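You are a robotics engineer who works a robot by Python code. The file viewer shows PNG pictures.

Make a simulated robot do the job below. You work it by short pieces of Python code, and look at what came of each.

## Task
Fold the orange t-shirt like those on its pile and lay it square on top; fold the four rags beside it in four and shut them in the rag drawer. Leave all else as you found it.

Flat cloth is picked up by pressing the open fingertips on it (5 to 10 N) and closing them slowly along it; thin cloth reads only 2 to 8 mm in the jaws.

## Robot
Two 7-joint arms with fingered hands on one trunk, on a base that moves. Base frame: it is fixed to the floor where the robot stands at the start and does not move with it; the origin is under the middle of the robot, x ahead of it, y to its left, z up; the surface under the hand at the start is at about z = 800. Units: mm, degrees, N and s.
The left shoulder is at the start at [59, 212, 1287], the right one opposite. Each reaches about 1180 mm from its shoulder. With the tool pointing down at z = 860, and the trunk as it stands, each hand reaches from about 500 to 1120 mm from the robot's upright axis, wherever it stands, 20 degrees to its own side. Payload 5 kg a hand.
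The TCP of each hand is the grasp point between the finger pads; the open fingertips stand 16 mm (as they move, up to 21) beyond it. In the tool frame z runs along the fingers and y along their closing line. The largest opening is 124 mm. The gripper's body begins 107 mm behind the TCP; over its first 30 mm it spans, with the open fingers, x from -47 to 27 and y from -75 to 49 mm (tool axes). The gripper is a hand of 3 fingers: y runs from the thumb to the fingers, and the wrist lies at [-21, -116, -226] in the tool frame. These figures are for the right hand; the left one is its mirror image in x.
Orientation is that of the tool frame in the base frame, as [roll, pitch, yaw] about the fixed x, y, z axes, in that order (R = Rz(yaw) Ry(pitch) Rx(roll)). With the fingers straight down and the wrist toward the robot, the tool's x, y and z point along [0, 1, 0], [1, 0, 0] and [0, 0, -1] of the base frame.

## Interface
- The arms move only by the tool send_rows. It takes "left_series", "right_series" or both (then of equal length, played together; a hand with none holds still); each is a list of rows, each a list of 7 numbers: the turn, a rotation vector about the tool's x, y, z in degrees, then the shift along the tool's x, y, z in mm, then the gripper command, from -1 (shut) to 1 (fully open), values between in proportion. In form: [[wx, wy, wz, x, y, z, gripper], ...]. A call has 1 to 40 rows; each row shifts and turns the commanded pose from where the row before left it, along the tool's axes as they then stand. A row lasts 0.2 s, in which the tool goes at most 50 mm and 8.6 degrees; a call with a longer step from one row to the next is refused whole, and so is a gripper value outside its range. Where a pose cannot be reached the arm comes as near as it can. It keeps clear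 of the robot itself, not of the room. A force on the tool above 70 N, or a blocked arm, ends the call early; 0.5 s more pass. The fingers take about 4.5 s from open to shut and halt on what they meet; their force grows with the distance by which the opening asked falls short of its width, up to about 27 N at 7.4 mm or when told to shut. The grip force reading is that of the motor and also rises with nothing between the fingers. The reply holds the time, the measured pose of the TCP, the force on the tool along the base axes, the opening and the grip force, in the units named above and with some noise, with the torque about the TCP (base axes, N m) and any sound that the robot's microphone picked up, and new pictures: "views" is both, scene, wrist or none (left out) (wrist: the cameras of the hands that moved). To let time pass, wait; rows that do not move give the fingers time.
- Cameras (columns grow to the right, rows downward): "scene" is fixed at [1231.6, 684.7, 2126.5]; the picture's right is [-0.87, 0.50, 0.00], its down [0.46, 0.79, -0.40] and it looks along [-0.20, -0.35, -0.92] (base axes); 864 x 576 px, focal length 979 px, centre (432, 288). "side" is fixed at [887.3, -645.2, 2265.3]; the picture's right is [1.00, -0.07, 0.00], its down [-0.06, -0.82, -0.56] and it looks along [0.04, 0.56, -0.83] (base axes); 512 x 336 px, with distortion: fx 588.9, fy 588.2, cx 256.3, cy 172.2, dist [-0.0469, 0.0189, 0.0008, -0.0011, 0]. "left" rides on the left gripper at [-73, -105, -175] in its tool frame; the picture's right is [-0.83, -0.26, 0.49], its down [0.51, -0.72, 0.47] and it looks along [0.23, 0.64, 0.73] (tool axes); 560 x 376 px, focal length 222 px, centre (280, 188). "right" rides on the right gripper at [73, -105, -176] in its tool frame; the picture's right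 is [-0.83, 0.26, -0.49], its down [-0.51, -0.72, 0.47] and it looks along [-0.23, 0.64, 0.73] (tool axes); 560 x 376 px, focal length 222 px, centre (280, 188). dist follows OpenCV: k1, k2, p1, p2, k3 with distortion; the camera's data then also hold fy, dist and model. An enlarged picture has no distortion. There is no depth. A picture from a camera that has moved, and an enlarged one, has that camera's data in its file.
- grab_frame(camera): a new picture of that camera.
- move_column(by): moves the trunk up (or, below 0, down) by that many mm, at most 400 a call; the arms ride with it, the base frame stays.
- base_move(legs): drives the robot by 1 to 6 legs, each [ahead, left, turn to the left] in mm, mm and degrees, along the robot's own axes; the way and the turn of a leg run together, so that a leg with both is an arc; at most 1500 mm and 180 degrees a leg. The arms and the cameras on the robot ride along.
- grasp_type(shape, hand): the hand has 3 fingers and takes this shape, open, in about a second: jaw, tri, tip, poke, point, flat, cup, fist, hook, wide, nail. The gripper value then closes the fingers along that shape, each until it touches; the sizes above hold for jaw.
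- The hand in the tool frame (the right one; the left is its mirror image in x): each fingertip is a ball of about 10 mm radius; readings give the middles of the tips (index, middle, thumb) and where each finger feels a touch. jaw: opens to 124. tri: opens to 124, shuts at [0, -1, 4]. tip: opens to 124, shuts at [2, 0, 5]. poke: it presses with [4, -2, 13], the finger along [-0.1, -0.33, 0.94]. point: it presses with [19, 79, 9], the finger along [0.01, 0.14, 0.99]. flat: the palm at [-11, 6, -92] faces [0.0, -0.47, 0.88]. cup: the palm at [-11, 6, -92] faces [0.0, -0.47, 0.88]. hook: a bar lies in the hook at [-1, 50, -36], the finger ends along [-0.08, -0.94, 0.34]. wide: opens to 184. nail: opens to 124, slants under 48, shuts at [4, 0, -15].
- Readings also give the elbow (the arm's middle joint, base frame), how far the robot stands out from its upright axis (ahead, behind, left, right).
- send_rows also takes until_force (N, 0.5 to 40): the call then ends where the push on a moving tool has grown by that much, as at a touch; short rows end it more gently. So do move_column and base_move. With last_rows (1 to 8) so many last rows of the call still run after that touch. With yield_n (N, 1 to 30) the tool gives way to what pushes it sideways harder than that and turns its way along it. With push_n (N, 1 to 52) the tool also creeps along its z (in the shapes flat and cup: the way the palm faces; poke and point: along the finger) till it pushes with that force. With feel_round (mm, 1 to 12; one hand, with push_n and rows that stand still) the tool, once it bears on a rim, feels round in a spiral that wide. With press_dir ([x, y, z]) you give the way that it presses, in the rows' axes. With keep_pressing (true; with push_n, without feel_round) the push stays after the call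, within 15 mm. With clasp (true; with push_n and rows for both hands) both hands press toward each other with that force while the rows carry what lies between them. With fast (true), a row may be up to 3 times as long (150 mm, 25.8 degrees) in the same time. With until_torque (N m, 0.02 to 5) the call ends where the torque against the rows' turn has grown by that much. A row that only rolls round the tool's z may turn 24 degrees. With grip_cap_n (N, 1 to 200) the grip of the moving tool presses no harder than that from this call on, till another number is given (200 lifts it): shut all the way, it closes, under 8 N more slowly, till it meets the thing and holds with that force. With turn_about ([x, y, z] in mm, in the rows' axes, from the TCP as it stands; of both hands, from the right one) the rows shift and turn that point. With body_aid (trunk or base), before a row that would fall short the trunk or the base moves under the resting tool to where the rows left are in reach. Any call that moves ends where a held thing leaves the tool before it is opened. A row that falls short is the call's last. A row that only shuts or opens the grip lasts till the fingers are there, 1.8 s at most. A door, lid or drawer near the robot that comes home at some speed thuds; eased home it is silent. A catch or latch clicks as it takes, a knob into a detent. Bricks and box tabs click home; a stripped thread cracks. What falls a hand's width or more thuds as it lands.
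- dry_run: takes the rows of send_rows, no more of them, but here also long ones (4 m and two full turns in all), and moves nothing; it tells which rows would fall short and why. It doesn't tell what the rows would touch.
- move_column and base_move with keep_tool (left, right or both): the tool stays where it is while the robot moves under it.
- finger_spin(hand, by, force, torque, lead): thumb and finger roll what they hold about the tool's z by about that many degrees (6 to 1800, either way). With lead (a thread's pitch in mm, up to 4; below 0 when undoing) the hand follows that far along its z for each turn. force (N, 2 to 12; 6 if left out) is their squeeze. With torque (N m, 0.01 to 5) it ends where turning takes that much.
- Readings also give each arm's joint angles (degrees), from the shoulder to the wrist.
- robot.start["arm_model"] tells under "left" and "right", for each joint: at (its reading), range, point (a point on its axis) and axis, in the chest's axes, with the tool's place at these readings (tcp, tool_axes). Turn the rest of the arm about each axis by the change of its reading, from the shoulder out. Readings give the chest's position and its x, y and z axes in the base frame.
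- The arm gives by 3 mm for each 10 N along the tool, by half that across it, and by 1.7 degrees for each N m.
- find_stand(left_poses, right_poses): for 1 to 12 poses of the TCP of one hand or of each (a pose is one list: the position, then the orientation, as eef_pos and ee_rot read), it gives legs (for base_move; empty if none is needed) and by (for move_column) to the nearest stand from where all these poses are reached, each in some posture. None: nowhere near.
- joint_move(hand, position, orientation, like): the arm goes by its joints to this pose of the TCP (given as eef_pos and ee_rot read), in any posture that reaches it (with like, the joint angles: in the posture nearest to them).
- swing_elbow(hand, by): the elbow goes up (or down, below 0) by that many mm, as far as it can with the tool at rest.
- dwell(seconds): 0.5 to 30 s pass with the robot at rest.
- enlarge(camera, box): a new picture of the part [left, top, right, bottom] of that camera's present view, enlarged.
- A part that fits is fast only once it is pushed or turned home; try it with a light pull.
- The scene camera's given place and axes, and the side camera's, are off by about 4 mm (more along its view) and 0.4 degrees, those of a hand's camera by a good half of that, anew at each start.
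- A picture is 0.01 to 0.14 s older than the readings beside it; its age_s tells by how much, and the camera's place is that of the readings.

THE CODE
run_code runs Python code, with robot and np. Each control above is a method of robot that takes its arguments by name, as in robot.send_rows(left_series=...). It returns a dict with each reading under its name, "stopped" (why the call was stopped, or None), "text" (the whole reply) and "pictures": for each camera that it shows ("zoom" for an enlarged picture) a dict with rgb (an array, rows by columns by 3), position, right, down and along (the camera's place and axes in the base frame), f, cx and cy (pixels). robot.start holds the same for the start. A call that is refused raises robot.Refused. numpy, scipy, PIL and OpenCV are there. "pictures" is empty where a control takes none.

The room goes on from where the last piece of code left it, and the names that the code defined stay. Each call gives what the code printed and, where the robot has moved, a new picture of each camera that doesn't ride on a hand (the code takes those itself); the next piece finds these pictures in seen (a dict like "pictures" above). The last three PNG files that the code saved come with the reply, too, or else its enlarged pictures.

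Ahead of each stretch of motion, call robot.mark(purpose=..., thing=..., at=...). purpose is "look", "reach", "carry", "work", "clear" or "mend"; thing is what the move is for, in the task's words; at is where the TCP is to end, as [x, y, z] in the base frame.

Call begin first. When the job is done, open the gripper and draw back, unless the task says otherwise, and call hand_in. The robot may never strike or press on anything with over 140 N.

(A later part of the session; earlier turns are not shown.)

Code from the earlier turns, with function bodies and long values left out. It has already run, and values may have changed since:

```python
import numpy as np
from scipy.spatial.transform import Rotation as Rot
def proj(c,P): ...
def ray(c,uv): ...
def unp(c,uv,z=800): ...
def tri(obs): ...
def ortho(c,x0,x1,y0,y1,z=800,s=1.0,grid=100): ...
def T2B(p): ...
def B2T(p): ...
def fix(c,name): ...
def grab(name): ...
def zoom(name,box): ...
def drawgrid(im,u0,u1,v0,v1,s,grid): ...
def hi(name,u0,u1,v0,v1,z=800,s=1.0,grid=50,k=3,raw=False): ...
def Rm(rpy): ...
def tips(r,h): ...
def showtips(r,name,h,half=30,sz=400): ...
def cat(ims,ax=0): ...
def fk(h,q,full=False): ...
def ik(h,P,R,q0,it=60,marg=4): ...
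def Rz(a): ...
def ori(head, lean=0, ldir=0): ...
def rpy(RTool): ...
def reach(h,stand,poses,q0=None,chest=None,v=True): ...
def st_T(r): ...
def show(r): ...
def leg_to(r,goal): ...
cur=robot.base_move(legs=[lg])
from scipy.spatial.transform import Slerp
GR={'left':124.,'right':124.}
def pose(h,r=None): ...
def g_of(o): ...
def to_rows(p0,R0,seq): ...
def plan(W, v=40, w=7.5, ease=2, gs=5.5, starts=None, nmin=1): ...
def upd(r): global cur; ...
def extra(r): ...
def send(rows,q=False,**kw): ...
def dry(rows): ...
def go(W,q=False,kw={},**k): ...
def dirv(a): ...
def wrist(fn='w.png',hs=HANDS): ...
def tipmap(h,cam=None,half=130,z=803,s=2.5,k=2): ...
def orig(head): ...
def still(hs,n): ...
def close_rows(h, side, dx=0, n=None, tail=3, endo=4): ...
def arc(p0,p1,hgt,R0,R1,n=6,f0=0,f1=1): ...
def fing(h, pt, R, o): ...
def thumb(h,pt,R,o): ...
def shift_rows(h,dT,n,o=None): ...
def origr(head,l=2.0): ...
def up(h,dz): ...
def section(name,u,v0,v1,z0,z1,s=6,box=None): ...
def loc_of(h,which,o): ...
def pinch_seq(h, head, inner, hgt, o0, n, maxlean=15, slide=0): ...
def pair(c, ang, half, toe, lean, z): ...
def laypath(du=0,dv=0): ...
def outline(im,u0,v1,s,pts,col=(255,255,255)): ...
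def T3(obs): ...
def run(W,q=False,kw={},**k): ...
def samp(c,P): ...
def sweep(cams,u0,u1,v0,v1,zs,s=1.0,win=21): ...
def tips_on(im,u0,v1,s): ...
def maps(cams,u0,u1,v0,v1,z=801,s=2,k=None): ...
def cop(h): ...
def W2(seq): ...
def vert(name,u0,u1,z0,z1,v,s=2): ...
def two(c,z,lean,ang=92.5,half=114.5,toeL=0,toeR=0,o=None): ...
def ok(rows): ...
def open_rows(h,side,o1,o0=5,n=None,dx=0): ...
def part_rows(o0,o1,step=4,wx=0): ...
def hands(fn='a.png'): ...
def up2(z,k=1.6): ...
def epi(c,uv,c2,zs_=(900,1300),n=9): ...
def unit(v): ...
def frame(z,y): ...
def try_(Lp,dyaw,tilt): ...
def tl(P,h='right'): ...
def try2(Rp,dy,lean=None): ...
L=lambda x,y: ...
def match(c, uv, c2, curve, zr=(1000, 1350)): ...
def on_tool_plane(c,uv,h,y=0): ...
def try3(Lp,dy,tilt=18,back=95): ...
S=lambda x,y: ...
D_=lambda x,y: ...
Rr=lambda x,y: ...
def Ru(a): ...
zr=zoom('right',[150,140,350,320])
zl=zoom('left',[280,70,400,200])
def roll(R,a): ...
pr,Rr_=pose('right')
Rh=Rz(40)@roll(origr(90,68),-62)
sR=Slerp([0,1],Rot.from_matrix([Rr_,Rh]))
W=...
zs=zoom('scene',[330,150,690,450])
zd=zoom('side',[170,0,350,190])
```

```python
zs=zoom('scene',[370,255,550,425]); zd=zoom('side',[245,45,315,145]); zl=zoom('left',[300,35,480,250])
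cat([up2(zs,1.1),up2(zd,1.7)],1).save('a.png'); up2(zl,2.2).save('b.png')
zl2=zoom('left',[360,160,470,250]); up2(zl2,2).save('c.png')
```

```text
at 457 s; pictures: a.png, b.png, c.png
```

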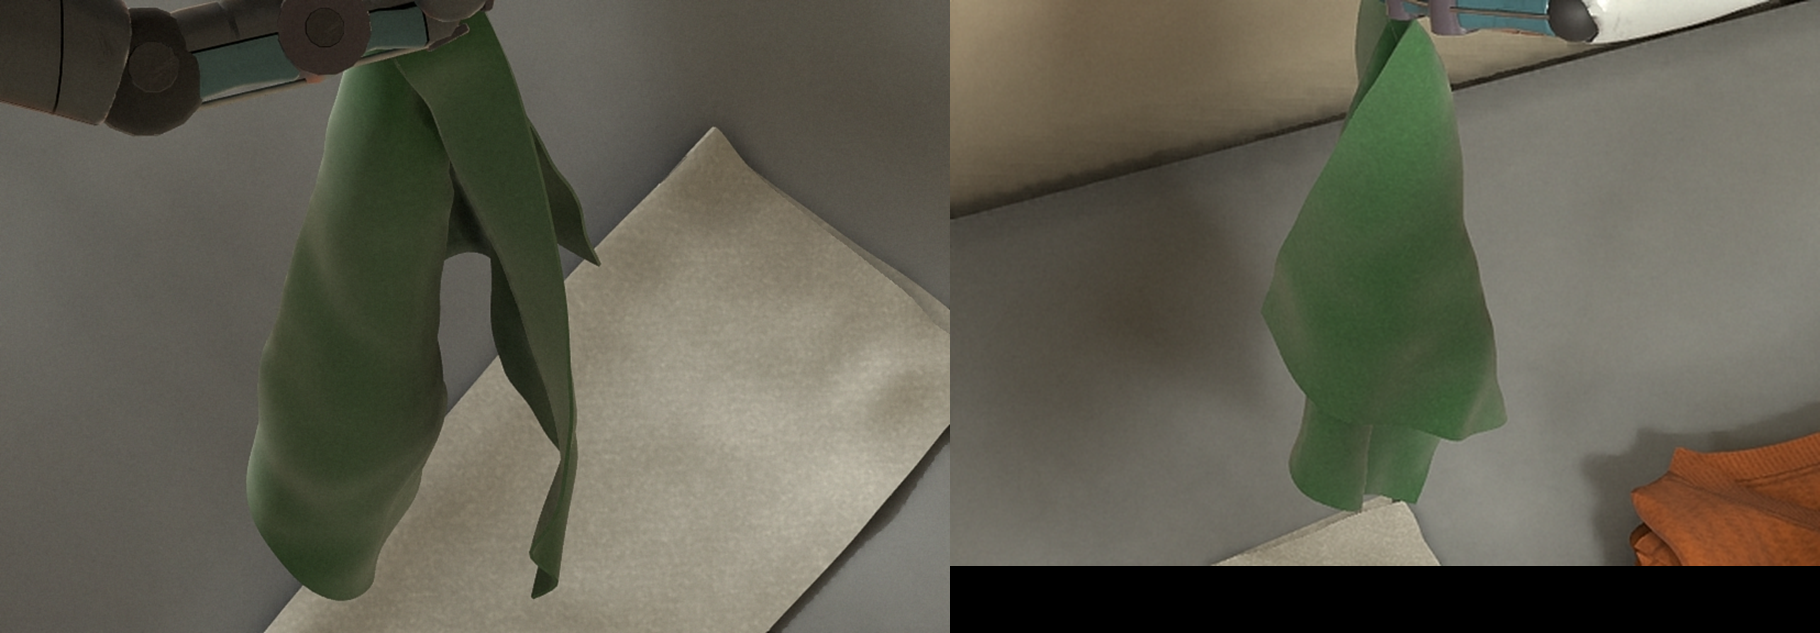

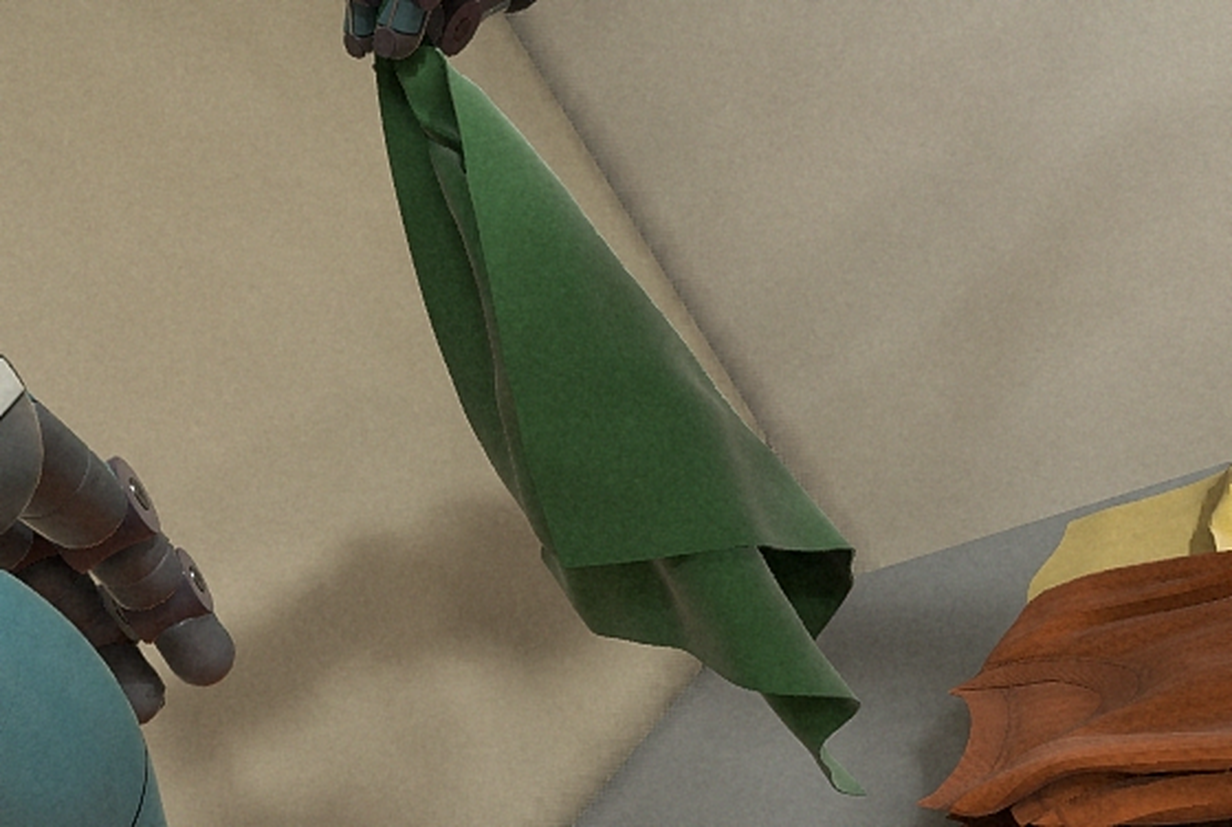

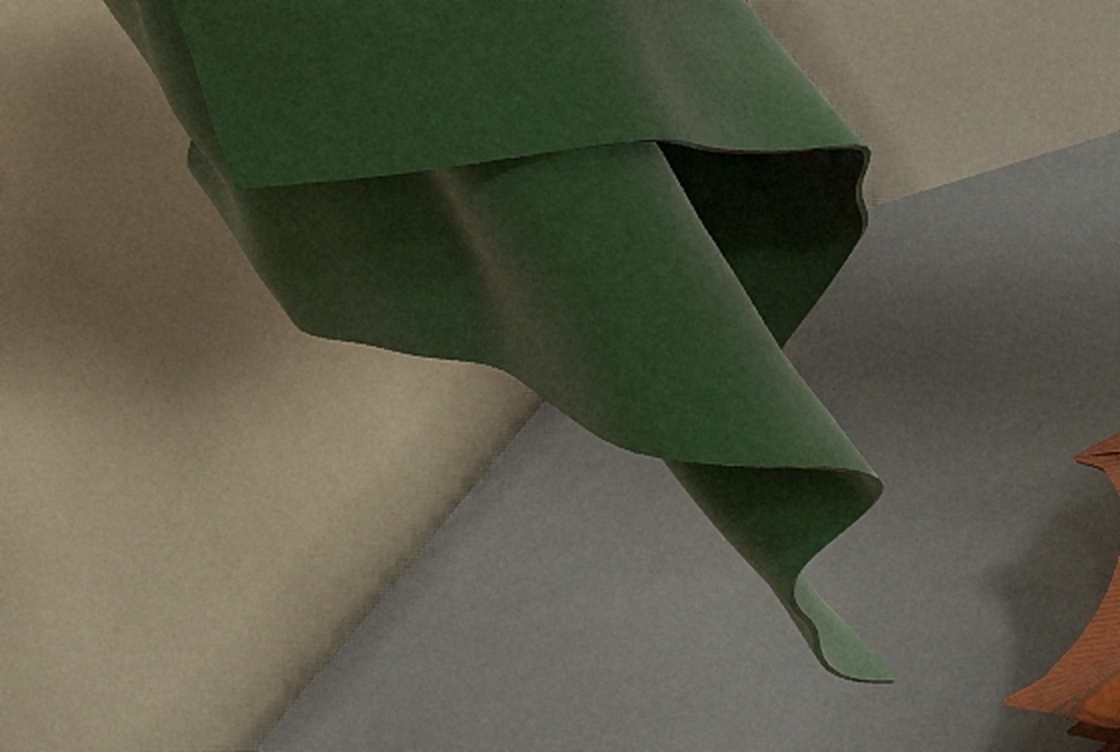

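```python
S=lambda x,y:(zs,(x/1.1,y/1.1)); D_=lambda x,y:(zd,((x-950)/1.7,y/1.7)); L=lambda x,y:(zl,(x/2.2,y/2.2))
pr,Rr_=pose('right')
Gc,e=T3([S(600,265),D_(1261,312),L(565,567)]); print('G',Gc,e,np.linalg.norm(Gc-pr))
print('H',T3([S(535,597),L(541,548)]),'bottom',T3([S(345,600),L(863,794)]))
eD=[D_(*p)[1] for p in[(1261,312),(1280,255),(1340,130),(1400,35)]]
for x,y in[(545,520),(520,430),(490,290)]: print('EG',match(zl,L(x,y)[1],zd,eD))
eD=[D_(*p)[1] for p in[(1261,312),(1300,390),(1340,418),(1400,428),(1460,440),(1505,422)]]
for x,y in[(620,563),(680,555),(755,545),(852,549)]: print('Gbot',match(zl,L(x,y)[1],zd,eD,(950,1300)))
eD=[D_(*p)[1] for p in[(1300,420),(1290,465),(1310,498),(1360,511)]]
for x,y in[(595,634),(685,650),(760,693),(857,700)]: print('behind',match(zl,L(x,y)[1],zd,eD,(900,1300)))
eS=[S(*p)[1] for p in[(535,597),(558,585),(577,460),(572,380),(560,250),(530,120)]]
for x,y in[(560,590),(595,634),(640,642)]: print('behindS',match(zl,L(x,y)[1],zs,eS,(900,1300)))
```

```text
G [ 611.8  341.6 1102.9] [3.3 0.6 3.6] 241.54737063141317
H (array([ 699.6,  401.1, 1103.8]), array([1.2, 1.2])) bottom (array([705.7, 329.6, 940.1]), array([0.1, 0.1]))
EG (array([ 612. ,  334. , 1124.4]), 0.2)
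EG (array([ 615.4,  324.7, 1160.9]), 0.2)
EG (array([ 623.4,  308.9, 1214.6]), 0.2)
Gbot (array([ 613.5,  317.3, 1096.3]), 0.4)
Gbot (array([ 618. ,  298.1, 1089.8]), 0.1)
Gbot (array([ 639.6,  283.1, 1078.8]), 0.1)
Gbot (array([ 714.3,  283.5, 1046.4]), 1.6)
behind (array([ 606.6,  338.3, 1074.8]), 45.0)
behind (array([ 619.8,  317. , 1053.9]), 4.9)
behind (array([ 613.4,  297.6, 1032.5]), 0.4)
behind (array([ 641.2,  282.6, 1010.9]), 0.6)
behindS (array([ 643.9,  366.2, 1089.7]), 0.1)
behindS (array([ 630.4,  353.9, 1068.7]), 0.2)
behindS (array([ 601.5,  320.3, 1067.5]), 0.1)
at 457 s; pictures: none, as the robot has not moved
```

```python
pL,RL=pose('left')
def try4(Rp,dy,tilt=15,back=90,v=True):
    Q=Rz(dy); An=np.array(Rp)+Q@(Gc-pr); z=Q@np.array([0,-np.cos(np.radians(tilt)),-np.sin(np.radians(tilt))]); y=Q@np.array([1,0,0.])
    Rg=frame(z,y); G=An+24*z-22*Rg[:,0]
    Rm_=Slerp([0,1],Rot.from_matrix([RL,Rg]))(0.5).as_matrix()
    W={'right':[((pr+Rp)/2,Rz(dy/2)@Rr_,None),(Rp,Q@Rr_,None)],'left':[((pL+G-back*z)/2+[-20,0,0],Rm_,None),(G-back*z,Rg,44)]}
    W_={'right':W['right']+[(Rp,None,None),((715,240,1120),origr(130,10),None)],'left':W['left']+[(G,Rg,None),((490,240,1120),origr(90,0),None)]}
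    print(Rp,dy,'G',G.round(),'rwrist',(Rp+Q@Rr_@[-21,-116,-226]).round(),'lwrist',(G+Rg@[21,-116,-226]).round(),ok(plan(W_,v=48,w=8.4,ease=1))[1][:170]); return W,G,Rg
for Rp,dy in[((650,280,1340),60),((650,280,1340),75),((650,260,1340),90),((640,240,1340),105)]: try4(np.array(Rp,float),dy)
```

```text
[ 650.  280. 1340.] 60 G [ 622.  231. 1122.] rwrist [ 849.  430. 1393.] lwrist [ 370.  242. 1160.] every row is in reach
[ 650.  280. 1340.] 75 G [ 635.  225. 1122.] rwrist [ 804.  476. 1393.] lwrist [ 389.  171. 1160.] every row is in reach
[ 650.  260. 1340.] 90 G [ 650.  203. 1122.] rwrist [ 747.  489. 1393.] lwrist [ 426.   87. 1160.] right hand would fall short: row 11, 12 (row 11: joint 6 at its end (1 is at the shoulder); short by 2.0 mm and 8.0 degrees; another posture of the arm reaches the last p
[ 640.  240. 1340.] 105 G [ 655.  185. 1122.] rwrist [ 675.  487. 1393.] lwrist [ 469.   15. 1160.] left hand would fall short: row 19, 20, 21, 22, 23, 24, 25, 26, 27, 28, 29, 30, 31, 32, 33, 34 (row 19: joint 3, 5 at its end (1 is at the shoulder); short by 4.0 mm and
at 457 s; pictures: scene, side
```

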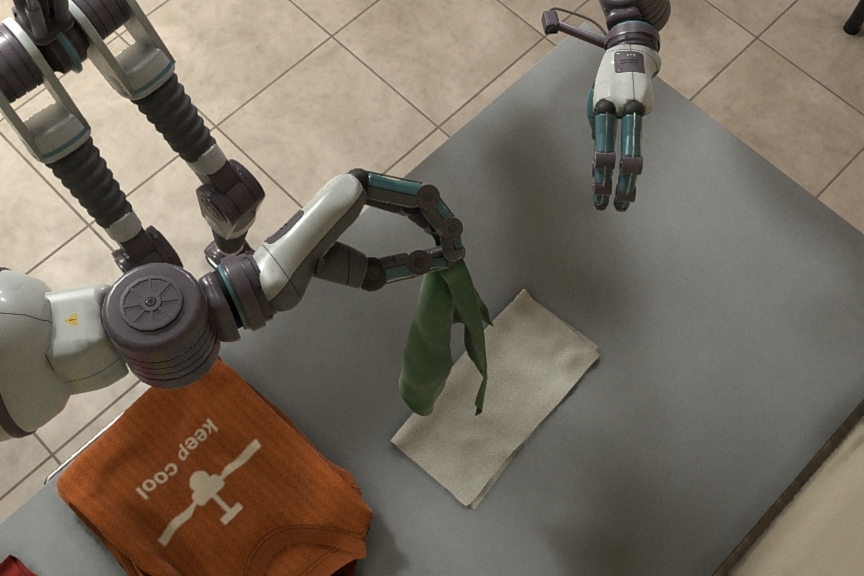

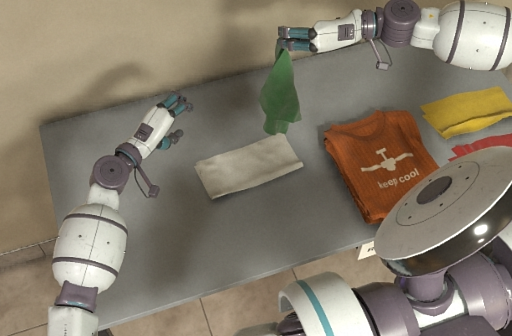

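```python
W,G,Rg=try4(np.array([655,295,1340.]),65)
robot.mark(purpose='reach',thing='green rag',at=list(T2B(G).round()))
r=run(W,v=30,w=5.5,ease=3)
```

```text
[ 655.  295. 1340.] 65 G [ 631.  243. 1122.] rwrist [ 840.  462. 1393.] lwrist [ 379.  233. 1160.] every row is in reach
  >> ["left joints allow a turn about the tool's z of: [120.0, -160.0]", "right joints allow a turn about the tool's z of: [160.0, -240.0]"]
t=461.0 stopped: None stand [ 674.7 -426.3   89.9] chest z 1292.6
  left [ 552.2  279.5 1145.2] head 65 z [ 0.87 -0.41 -0.26] F [ 2.9  1.7 -0.6] open 44.9 gf 0.1 q [82, 58, -60, 98, 142, -45, 11] el [  75. -110. 1155.]
  right [ 655.5  295.3 1339.4] head -87 z [-0.89 -0.24 -0.39] F [ 0.6 -1.1 -0.8] open 3.1 gf 26.5 q [124, 26, -98, 60, 8, 103, 37] el [1059.   75. 1367.]
at 461 s; pictures: scene, side
```

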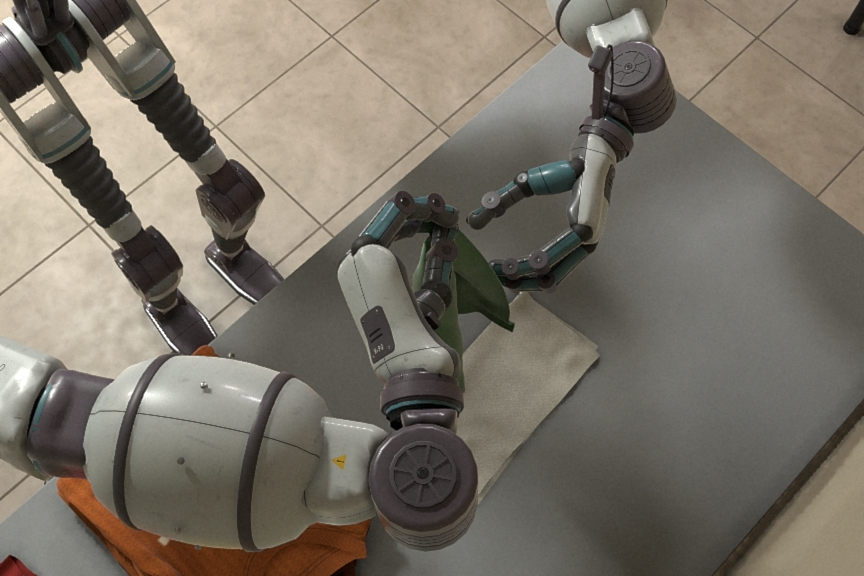

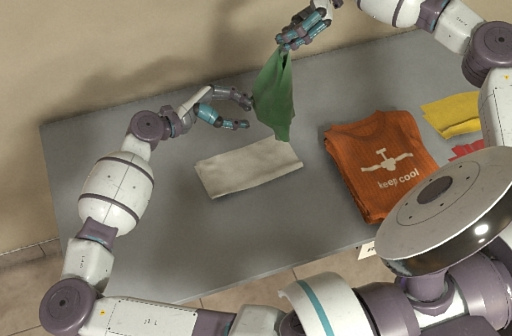

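```python
hands('c.png'); zs=zoom('scene',[350,190,560,380]); zd=zoom('side',[225,70,330,170]); zl=zoom('left',[260,170,470,310])
cat([up2(zs,1.05),up2(zd,1.7)],1).save('a.png'); up2(zl,2).save('b.png')
```

```text
at 461 s; pictures: c.png, a.png, b.png
```

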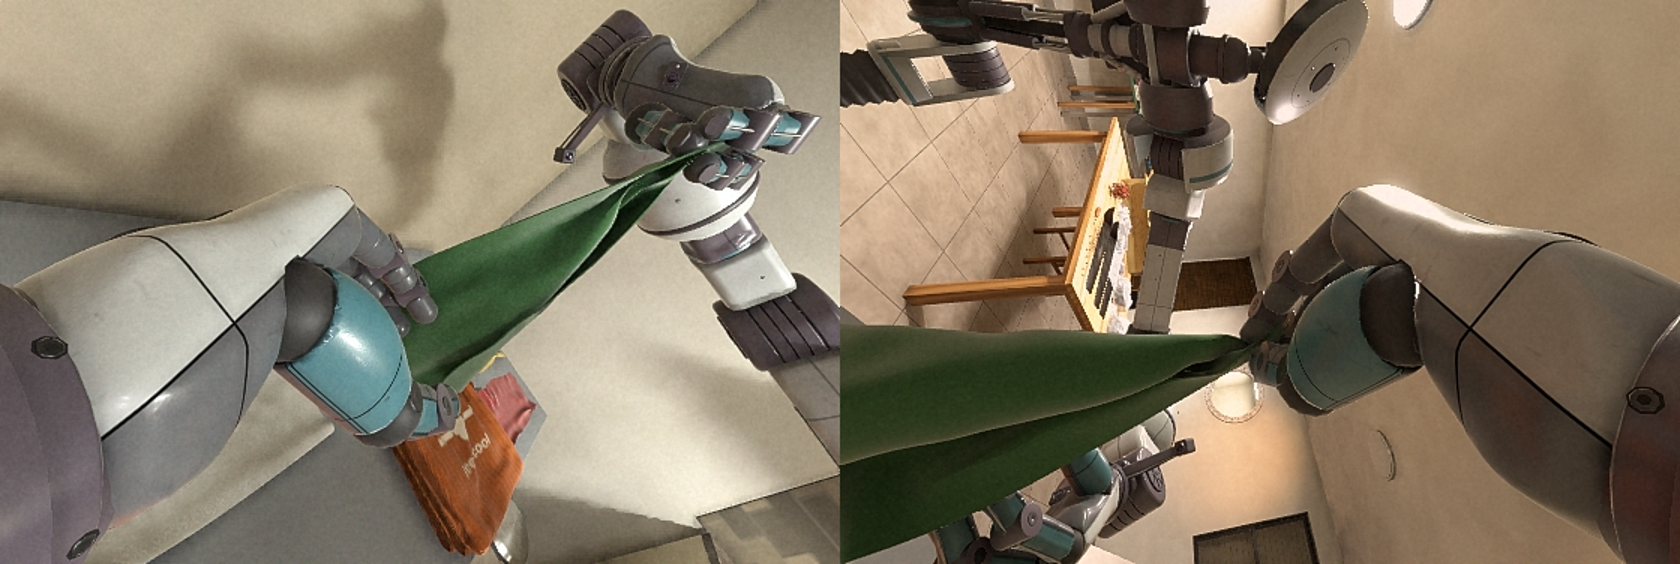

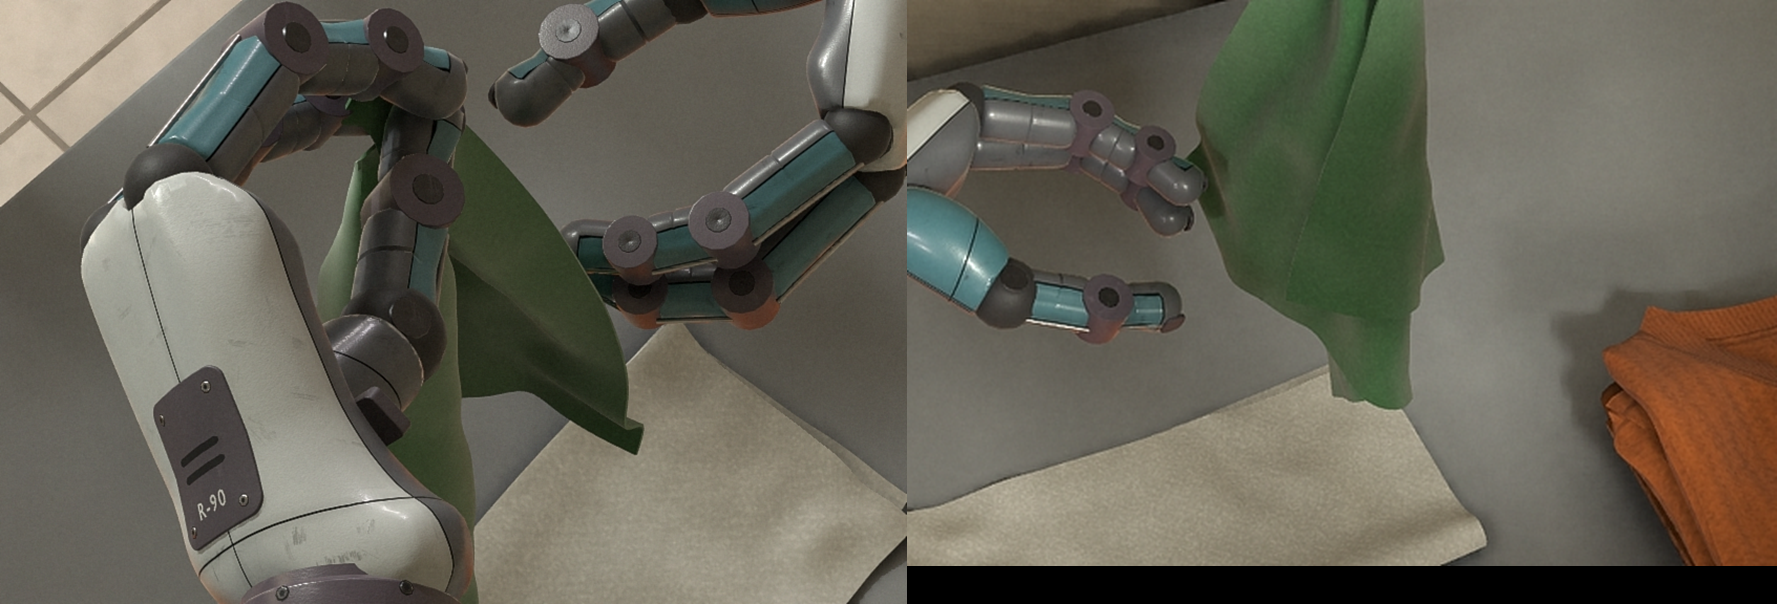

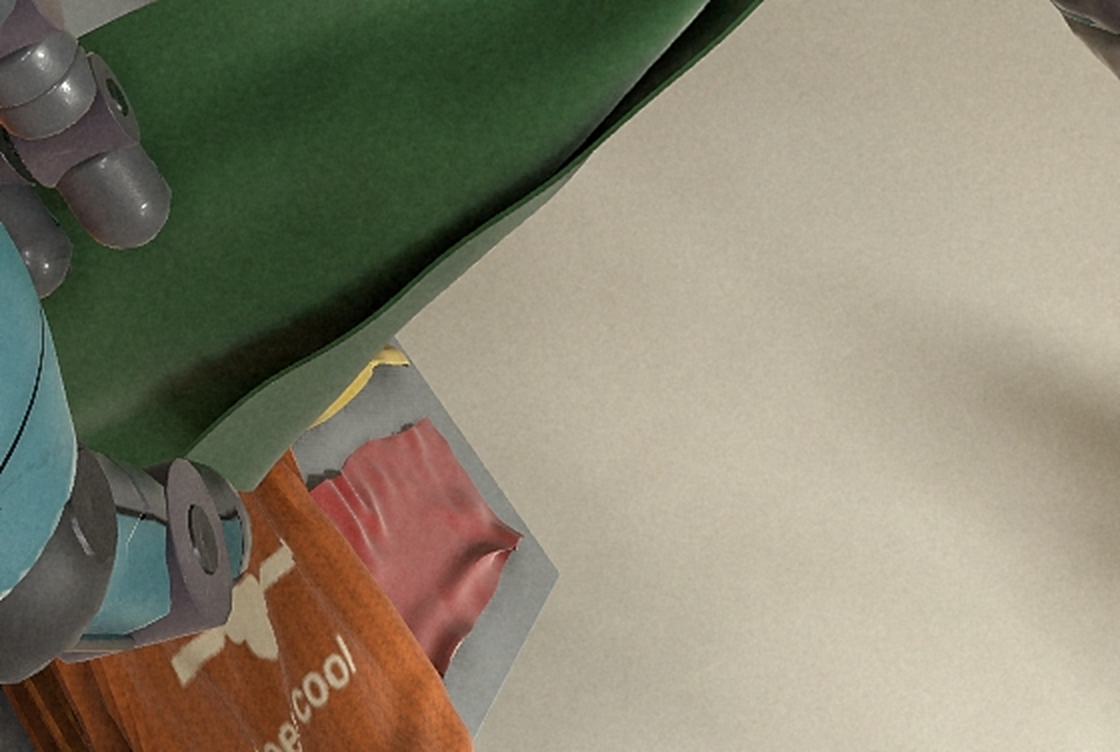

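```python
S=lambda x,y:(zs,(x/1.05,y/1.05)); D_=lambda x,y:(zd,((x-907)/1.7,y/1.7)); L=lambda x,y:(zl,(x/2,y/2))
eL=[L(*p)[1] for p in[(120,520),(185,455),(270,380),(370,320),(450,250),(580,160),(750,0)]]
for x,y in[(1286,301),(1298,250),(1315,190),(1340,125)]:
    P,e=match(zd,D_(x,y)[1],zl,eL); print('EG',P,e,tl(P,'left'))
print([on_tool_plane(zd,D_(x,y)[1],'left',0).tolist() for x,y in[(1286,301),(1340,312),(1400,318),(1420,305)]])
# inner layer: its lower hem seen by side and scene
eS=[S(*p)[1] for p in[(465,398),(530,392),(580,425),(635,455)]]
for x,y in[(1230,280),(1215,240),(1200,200)]:
    P,e=match(zd,D_(x,y)[1],zs,eS); print('inner hem',P,e,tl(P,'left'))
P,e=T3([S(638,455),D_(1188,155)]); print('H',P,e,tl(P,'left'))
```

```text
EG [ 606.5  255.3 1109.7] 0.2 [18.9  1.3 66.6]
EG [ 612.8  258.7 1138.8] 0.6 [-10.3   7.   63.1]
EG [ 620.1  259.1 1175.7] 0.7 [-47.6  10.3  59.8]
EG [ 630.9  260.2 1212.2] 0.6 [-85.3  15.8  59.4]
[[17.0, 0.0, 66.0], [15.0, -0.0, 91.0], [9.0, 0.0, 117.0], [-3.0, 0.0, 123.0]]
inner hem [ 599.4  310.7 1063.7] 1.0 [70.9 48.6 49.5]
inner hem [ 598.4  328.9 1072.6] 0.4 [64.5 64.6 38.8]
inner hem [ 597.4  347.7 1080.9] 0.7 [58.8 81.2 28. ]
H [ 597.8  364.2 1094.5] [0.6 0.6] [47.3 96.2 18.1]
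at 461 s; pictures: none, as the robot has not moved
```

```python
pL,RL=pose('left'); G=pL+RL@np.array([-9,-1,84.])
robot.mark(purpose='reach',thing='green rag',at=list(T2B(G).round()))
r=run({'left':[(pL+RL@np.array([-8,0,40.]),None,32),(G,None,28)]},v=13,ease=2,gs=4)
zd=zoom('side',[235,85,315,155]); zl=zoom('left',[230,150,450,310])
cat([up2(zd,1.6),up2(zl,1.5)],1).save('a.png')
```

```text
>> ["left joints allow a turn about the tool's z of: [170.0, -170.0]"]
t=463.4 stopped: None stand [ 674.7 -426.3   89.9] chest z 1292.3
  left [ 627.1  243.2 1131.7] head 65 z [ 0.87 -0.41 -0.26] F [ 3.2  1.9 -0.8] open 26.4 gf 0.0 q [83, 56, -66, 106, 137, -35, 16] el [  83.  -98. 1152.]
  right [ 655.1  295.3 1339.5] head -87 z [-0.89 -0.24 -0.39] F [ 0.6 -1.2 -0.7] open 3.1 gf 27.2 q [124, 26, -97, 60, 8, 103, 37] el [1059.   75. 1367.]
at 464 s; pictures: scene, side, a.png
```

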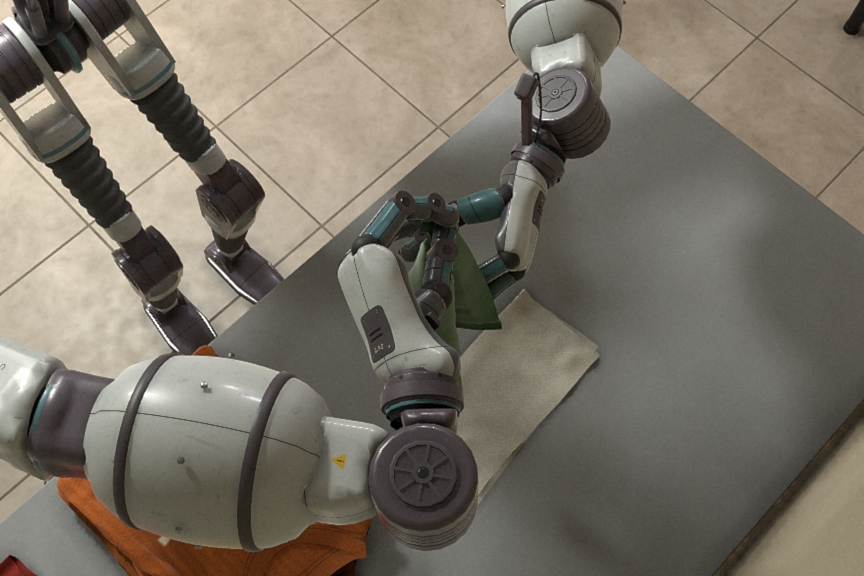

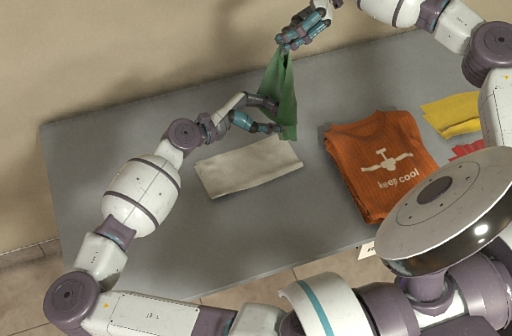

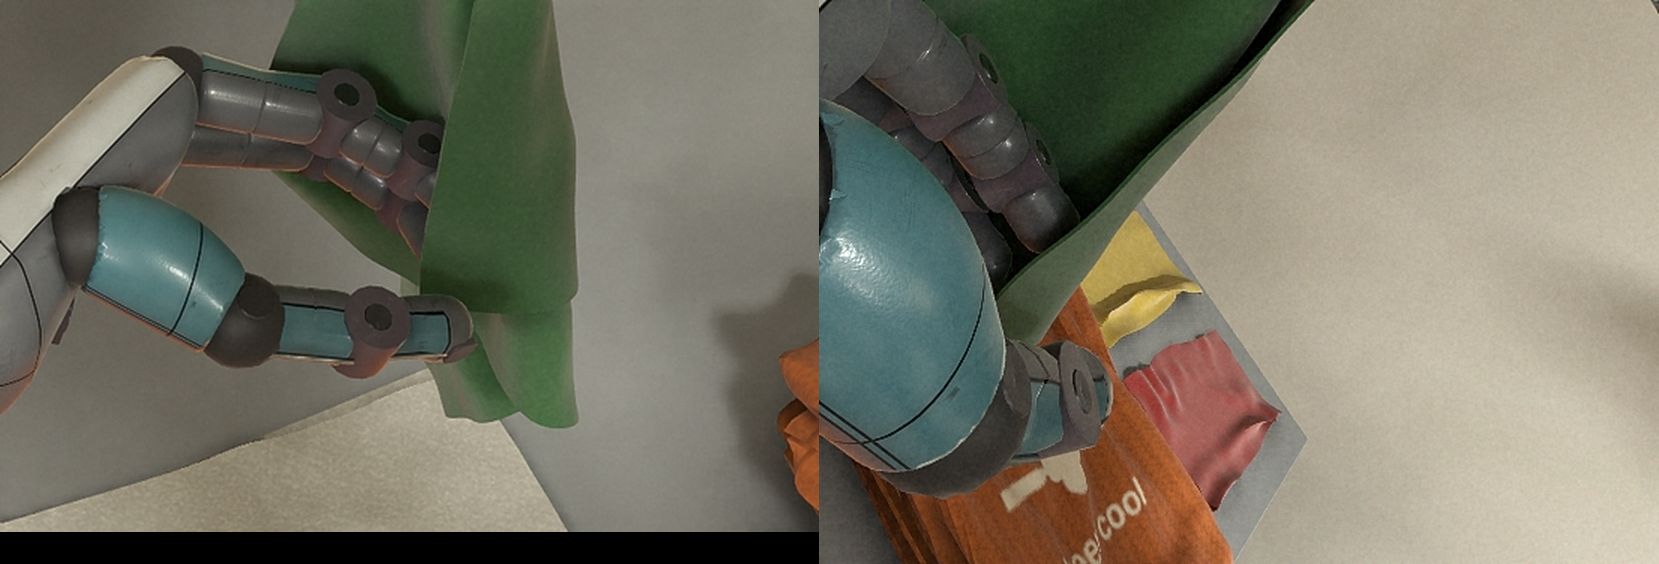

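```python
D_=lambda x,y:(zd,(x/1.6,y/1.6)); L=lambda x,y:(zl,((x-819)/1.5,y/1.5))
eL=[L(*p)[1] for p in[(940,340),(998,290),(1060,240),(1130,180),(1225,92),(1310,0)]]
for x,y in[(420,290),(428,215),(445,120)]:
    P,e=match(zd,D_(x,y)[1],zl,eL); print('EG',P,e,tl(P,'left'))
print(cur['left_fingertips'])
for y in(5,12): print([on_tool_plane(zd,D_(x,y_)[1],'left',y).tolist() for x,y_ in[(480,312),(530,312),(575,297)]])
```

```text
EG [ 626.9  246.6 1111.8] 0.3 [19.6  3.   3.6]
EG [ 628.9  247.6 1148.3] 0.1 [-16.    4.7  -4.6]
EG [ 634.5  250.6 1189.5] 0.1 [-56.7   9.7 -11.6]
[[-9.1, 23.7, 5.1], [15.1, 24.4, 5.4], [-0.1, -25.1, 4.7]]
[[25.0, 5.0, 26.0], [19.0, 5.0, 42.0], [6.0, 5.0, 53.0]]
[[34.0, 12.0, 28.0], [27.0, 12.0, 44.0], [14.0, 12.0, 55.0]]
at 464 s; pictures: none, as the robot has not moved
```

```python
r=send({'left':[[0,0,0,0,-4,2,g_of(22)],[0,0,0,0,-4,5,g_of(20)],[0,0,0,0,-3,5,g_of(20)],[0,0,0,0,0,0,g_of(20)],[0,0,0,0,0,0,g_of(20)]]})
zd=zoom('side',[235,85,315,155]); zl=zoom('left',[230,150,450,310])
cat([up2(zd,1.6),up2(zl,1.5)],1).save('a.png')
```

```text
>> ['left_mean force: [2.44, 2.58, -0.34]', 'right_mean force: [0.73, -0.97, -0.74]', "left joints allow a turn about the tool's z of: [180.0, -170.0]"]
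t=465.8 stopped: None stand [ 674.7 -426.3   89.9] chest z 1292.2
  left [ 633.1  228.1 1129.3] head 65 z [ 0.87 -0.41 -0.26] F [ 3.1  1.9 -0.3] open 15.4 gf 2.5 q [83, 57, -66, 108, 136, -33, 17] el [  78. -104. 1152.]
  right [ 655.   295.3 1339.4] head -87 z [-0.89 -0.24 -0.39] F [ 0.3 -1.2 -0.6] open 3.1 gf 26.6 q [124, 26, -98, 60, 8, 103, 37] el [1059.   75. 1367.]
at 466 s; pictures: scene, side, a.png
```

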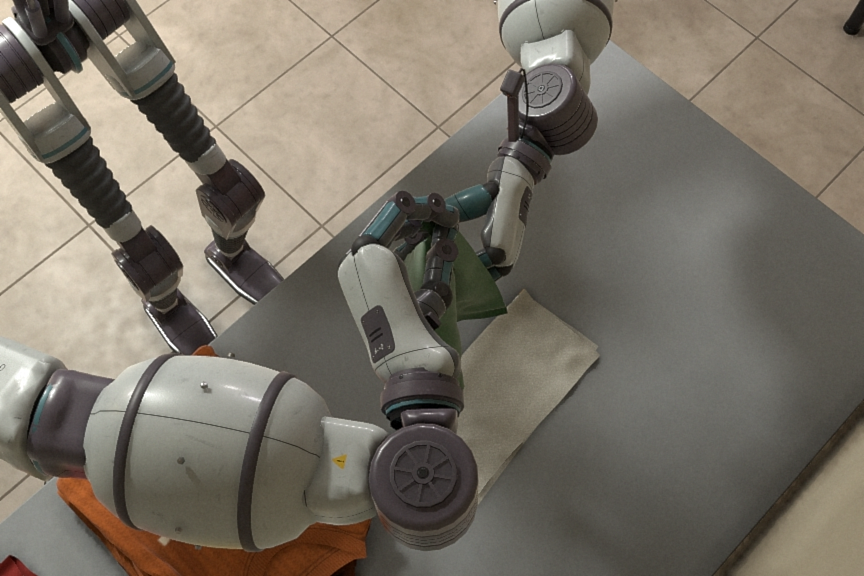

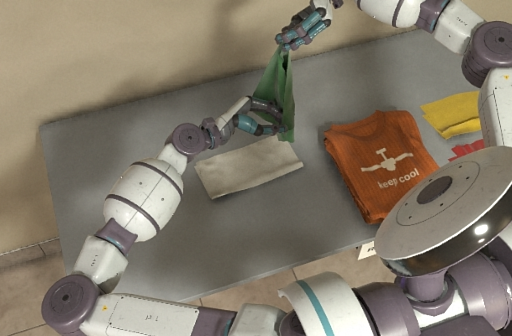

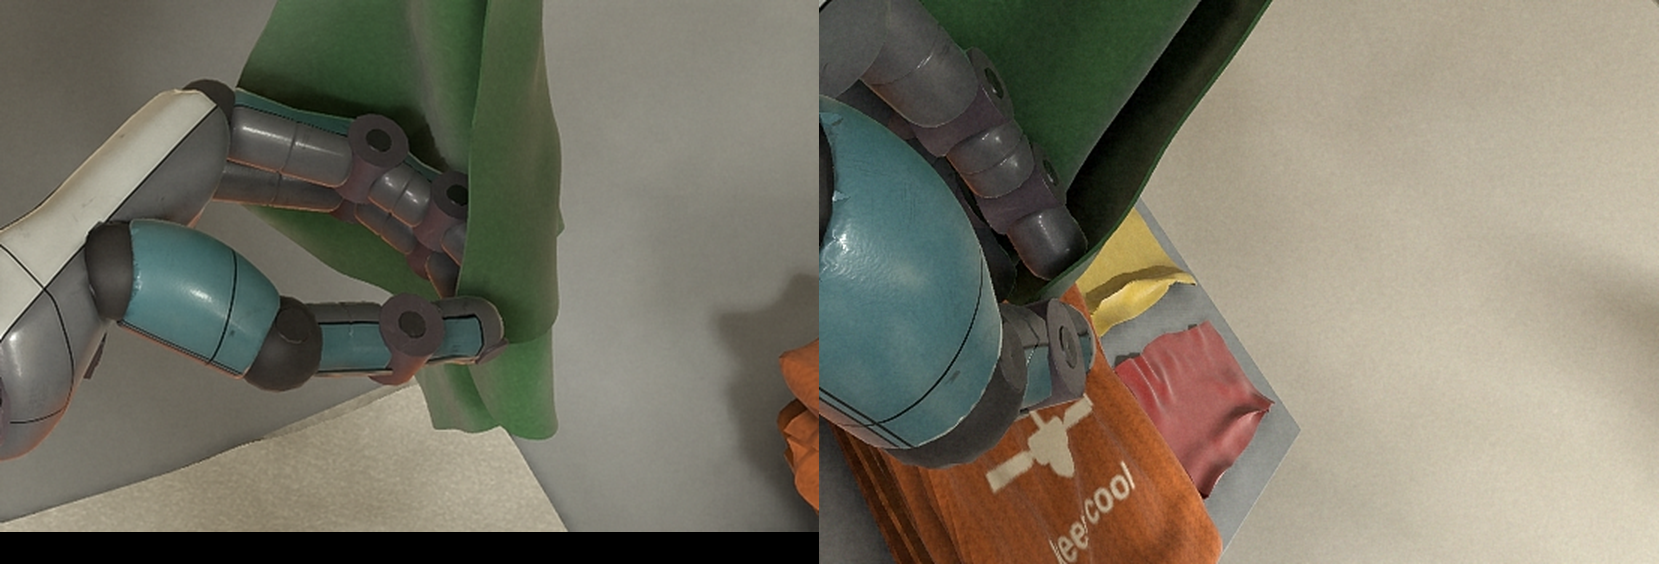

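```python
pL,RL=pose('left'); R2=Rz(16)@RL
r=run({'left':[(pL+R2@np.array([0,3,4.]),Rz(10)@RL,22),(pL+R2@np.array([0,4,24.]),R2,22)]},v=12,w=4,ease=1)
zd=zoom('side',[235,85,315,155]); zl=zoom('left',[230,150,450,310])
cat([up2(zd,1.6),up2(zl,1.5)],1).save('a.png')
```

```text
>> ["left joints allow a turn about the tool's z of: [0.0, 0.0]"]
t=468.2 stopped: None stand [ 674.7 -426.3   89.9] chest z 1292.3
  left [ 657.2  228.9 1122.9] head 81 z [ 0.95 -0.16 -0.26] F [3.2 2.  1. ] open 22.0 gf 0.0 q [102, 61, -94, 119, 112, -4, 47] el [  61. -102. 1233.]
  right [ 655.5  295.4 1339.5] head -87 z [-0.89 -0.24 -0.38] F [ 0.5 -0.9 -0.7] open 3.1 gf 27.3 q [124, 26, -97, 60, 8, 103, 37] el [1059.   75. 1367.]
at 468 s; pictures: scene, side, a.png
```

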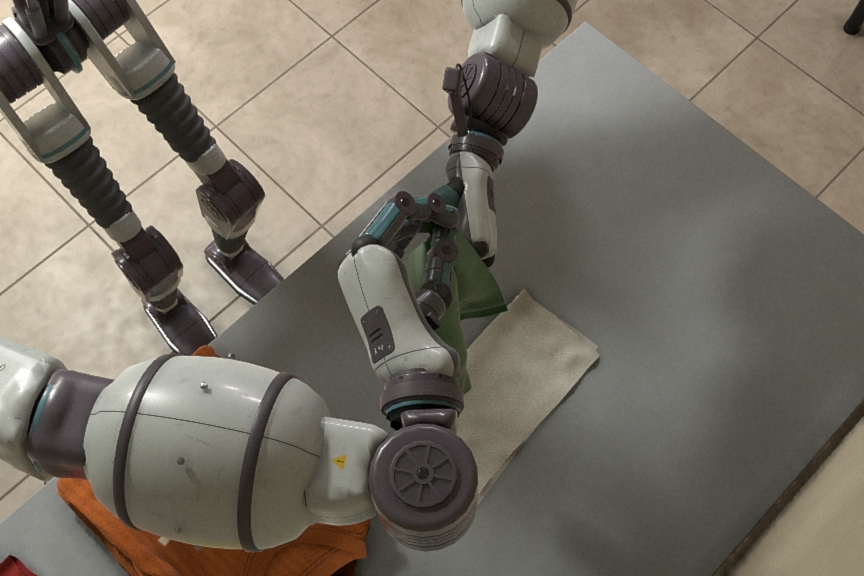

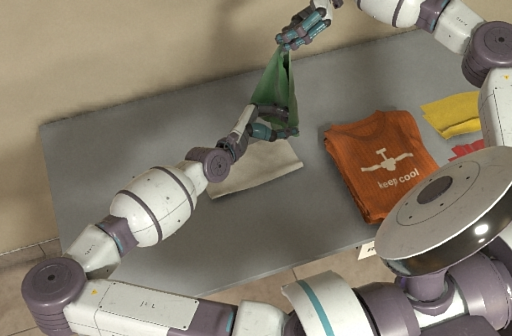

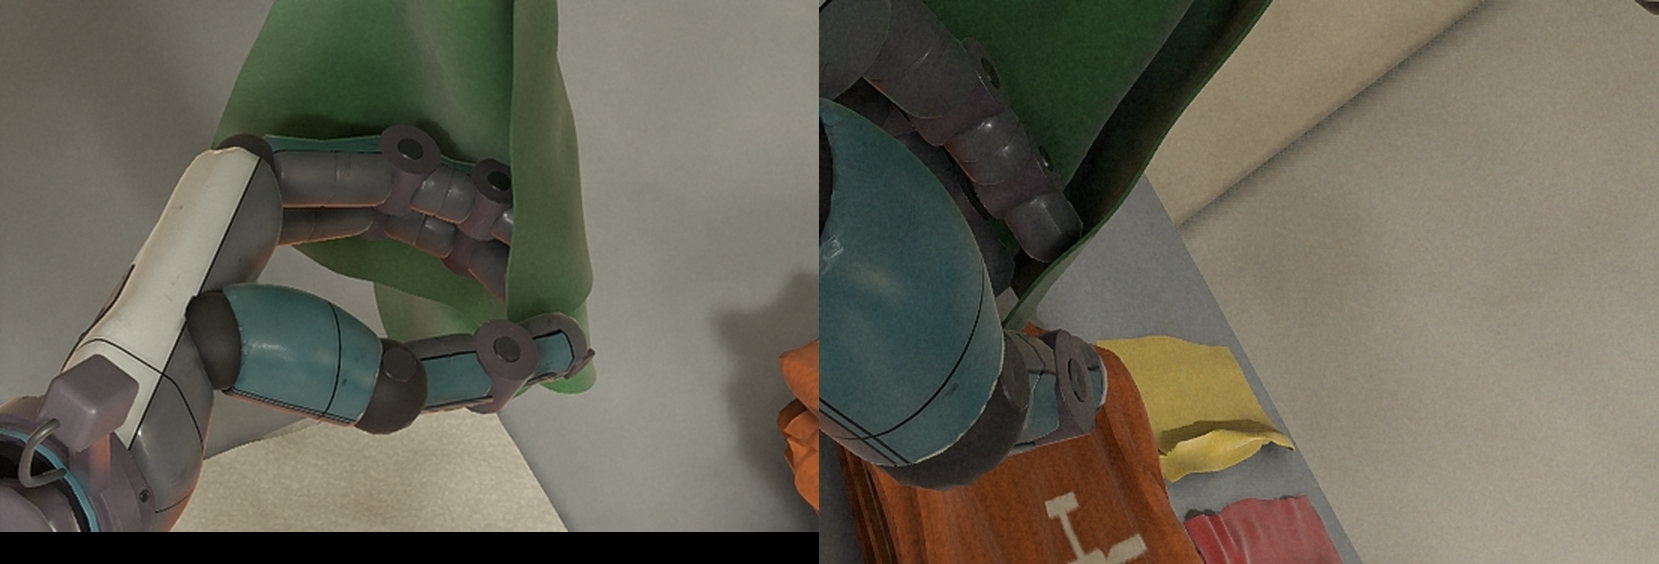

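```python
eL=[L(*p)[1] for p in[(985,350),(1005,322),(1050,265),(1110,222),(1170,125),(1270,0)]]
for x,y in[(505,318),(511,260),(513,180),(513,80)]:
    P,e=match(zd,D_(x,y)[1],zl,eL); print('EG',P,e,tl(P,'left'))
print(cur['left_fingertips'])
for y in(5,12): print([on_tool_plane(zd,D_(x,y_)[1],'left',y).tolist() for x,y_ in[(570,313),(592,290)]])
```

```text
EG [ 646.   218.9 1121.8] 0.3 [  3.5 -11.7  -8.8]
EG [ 649.7  225.7 1142.2] 0.1 [-16.9  -4.3 -11.6]
EG [ 651.1  231.7 1174.8] 0.3 [-48.5   1.9 -19.6]
EG [ 653.9  243.3 1209. ] 0.7 [-81.7  13.8 -27.5]
[[-9.6, 21.9, 4.6], [15.8, 20.0, 4.9], [0.2, -22.4, 4.0]]
[[19.0, 5.0, 23.0], [7.0, 5.0, 27.0]]
[[28.0, 12.0, 27.0], [15.0, 12.0, 31.0]]
at 468 s; pictures: none, as the robot has not moved
```

```python
r=send({'left':[[0,0,0,-2,0,4,g_of(12)]]+[[0,0,0,0,0,0,g_of(o)] for o in(2,0,0)]}); GR['left']=0
print(cur['left_fingertips'])
zd=zoom('side',[245,90,315,150]); zl=zoom('left',[230,150,450,310])
cat([up2(zd,1.6),up2(zl,1.5)],1).save('a.png')
```

```text
>> ['left_mean force: [2.47, 2.87, 0.59]', 'right_mean force: [0.56, -0.99, -0.82]', "left joints allow a turn about the tool's z of: [0.0, 0.0]"]
t=471.4 stopped: None stand [ 674.7 -426.3   89.9] chest z 1292.2
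  left [ 660.6  228.  1123.4] head 81 z [ 0.95 -0.16 -0.26] F [3.3 1.9 0.6] open 0.0 gf 27.3 q [105, 60, -96, 119, 112, -3, 48] el [  62.  -98. 1242.]
  right [ 655.2  295.4 1339.3] head -87 z [-0.89 -0.24 -0.39] F [ 0.4 -1.2 -0.8] open 2.6 gf 26.9 q [124, 26, -98, 60, 8, 103, 37] el [1059.   75. 1367.]
[[-8.6, 5.7, 5.7], [16.3, 3.1, 5.5], [1.5, -8.0, 4.4]]
at 471 s; pictures: scene, side, a.png
```

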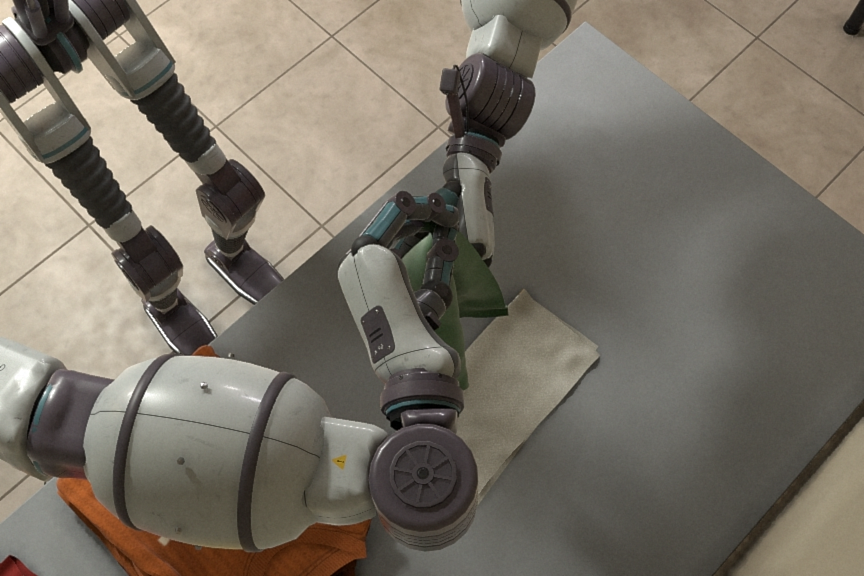

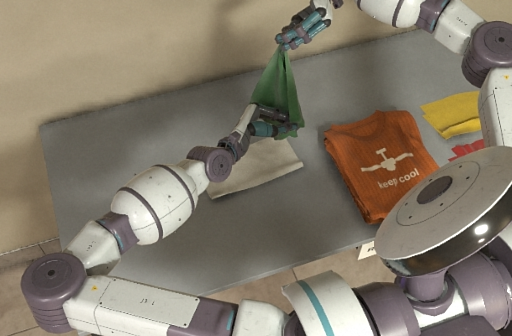

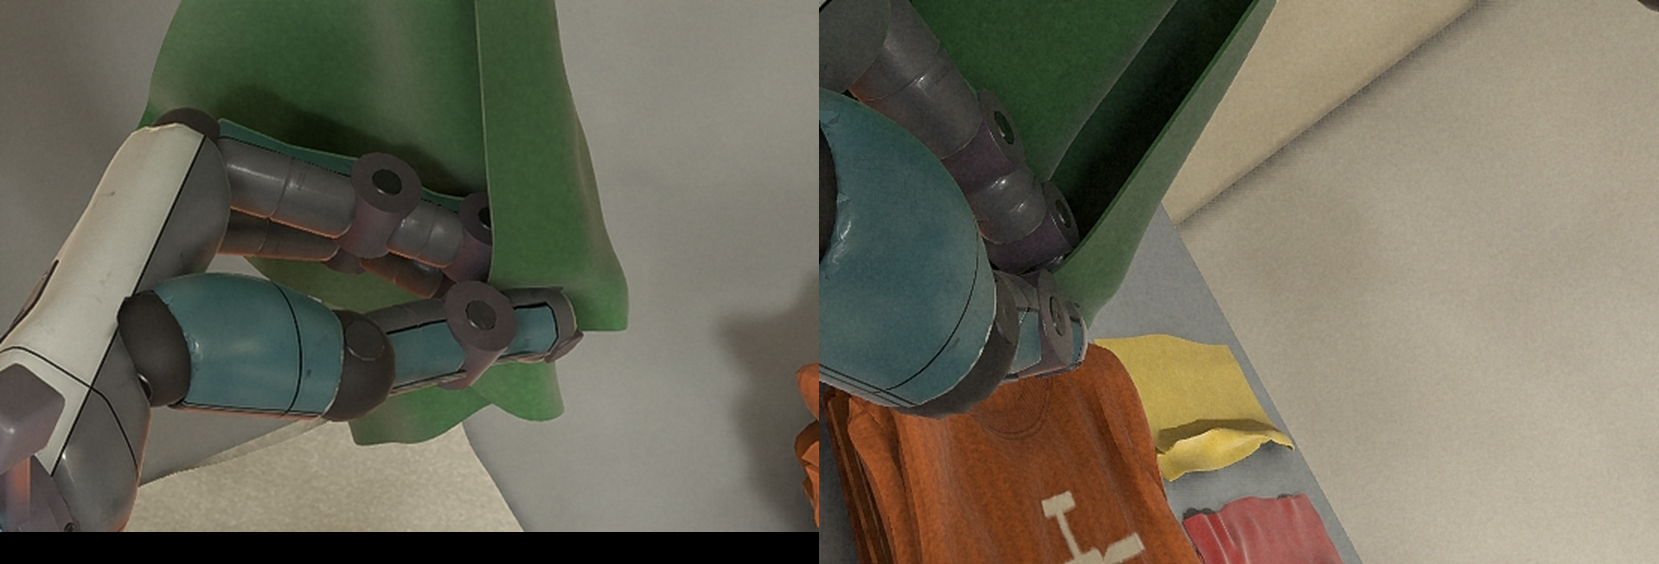

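```python
pL,RL=pose('left'); pr,Rr_=pose('right'); RLt=origr(90,4); RRt=origr(128,10)
sL=Slerp([0,1],Rot.from_matrix([RL,RLt])); sR=Slerp([0,1],Rot.from_matrix([Rr_,RRt]))
Lw=[(590,215,1135),(520,222,1135),(470,240,1130)]; Rw=[(680,285,1325),(695,262,1260),(691,240,1130)]
print([np.linalg.norm(np.subtract(a,b)).round() for a,b in zip(Lw,Rw)])
W={'left':[(p,sL(f).as_matrix(),None) for p,f in zip(Lw,(0.25,0.6,1))],'right':[(p,sR(f).as_matrix(),None) for p,f in zip(Rw,(0.3,0.65,1))]}
rows=plan(W,v=25,w=6,ease=3)
def simpath(rows):
    out={}
    for h,x in rows.items():
        p,R=pose(h); P=[]
        for r_ in x: p=p+R@np.array(r_[3:6]); R=R@Rot.from_rotvec(np.radians(r_[:3])).as_matrix(); P.append(p)
        out[h]=np.array(P)
    return out
sp=simpath(rows); print(np.linalg.norm(sp['left']-sp['right'],axis=1).round()); print(ok(rows))
```

```text
[np.float64(222.0), np.float64(219.0), np.float64(221.0)]
[226. 225. 223. 222. 221. 220. 220. 221. 222. 223. 223. 222. 222. 221.
 220. 219. 218. 217. 216. 215. 215. 216. 217. 219. 220. 221.]
(True, 'every row is in reach')
at 473 s; pictures: scene, side
```

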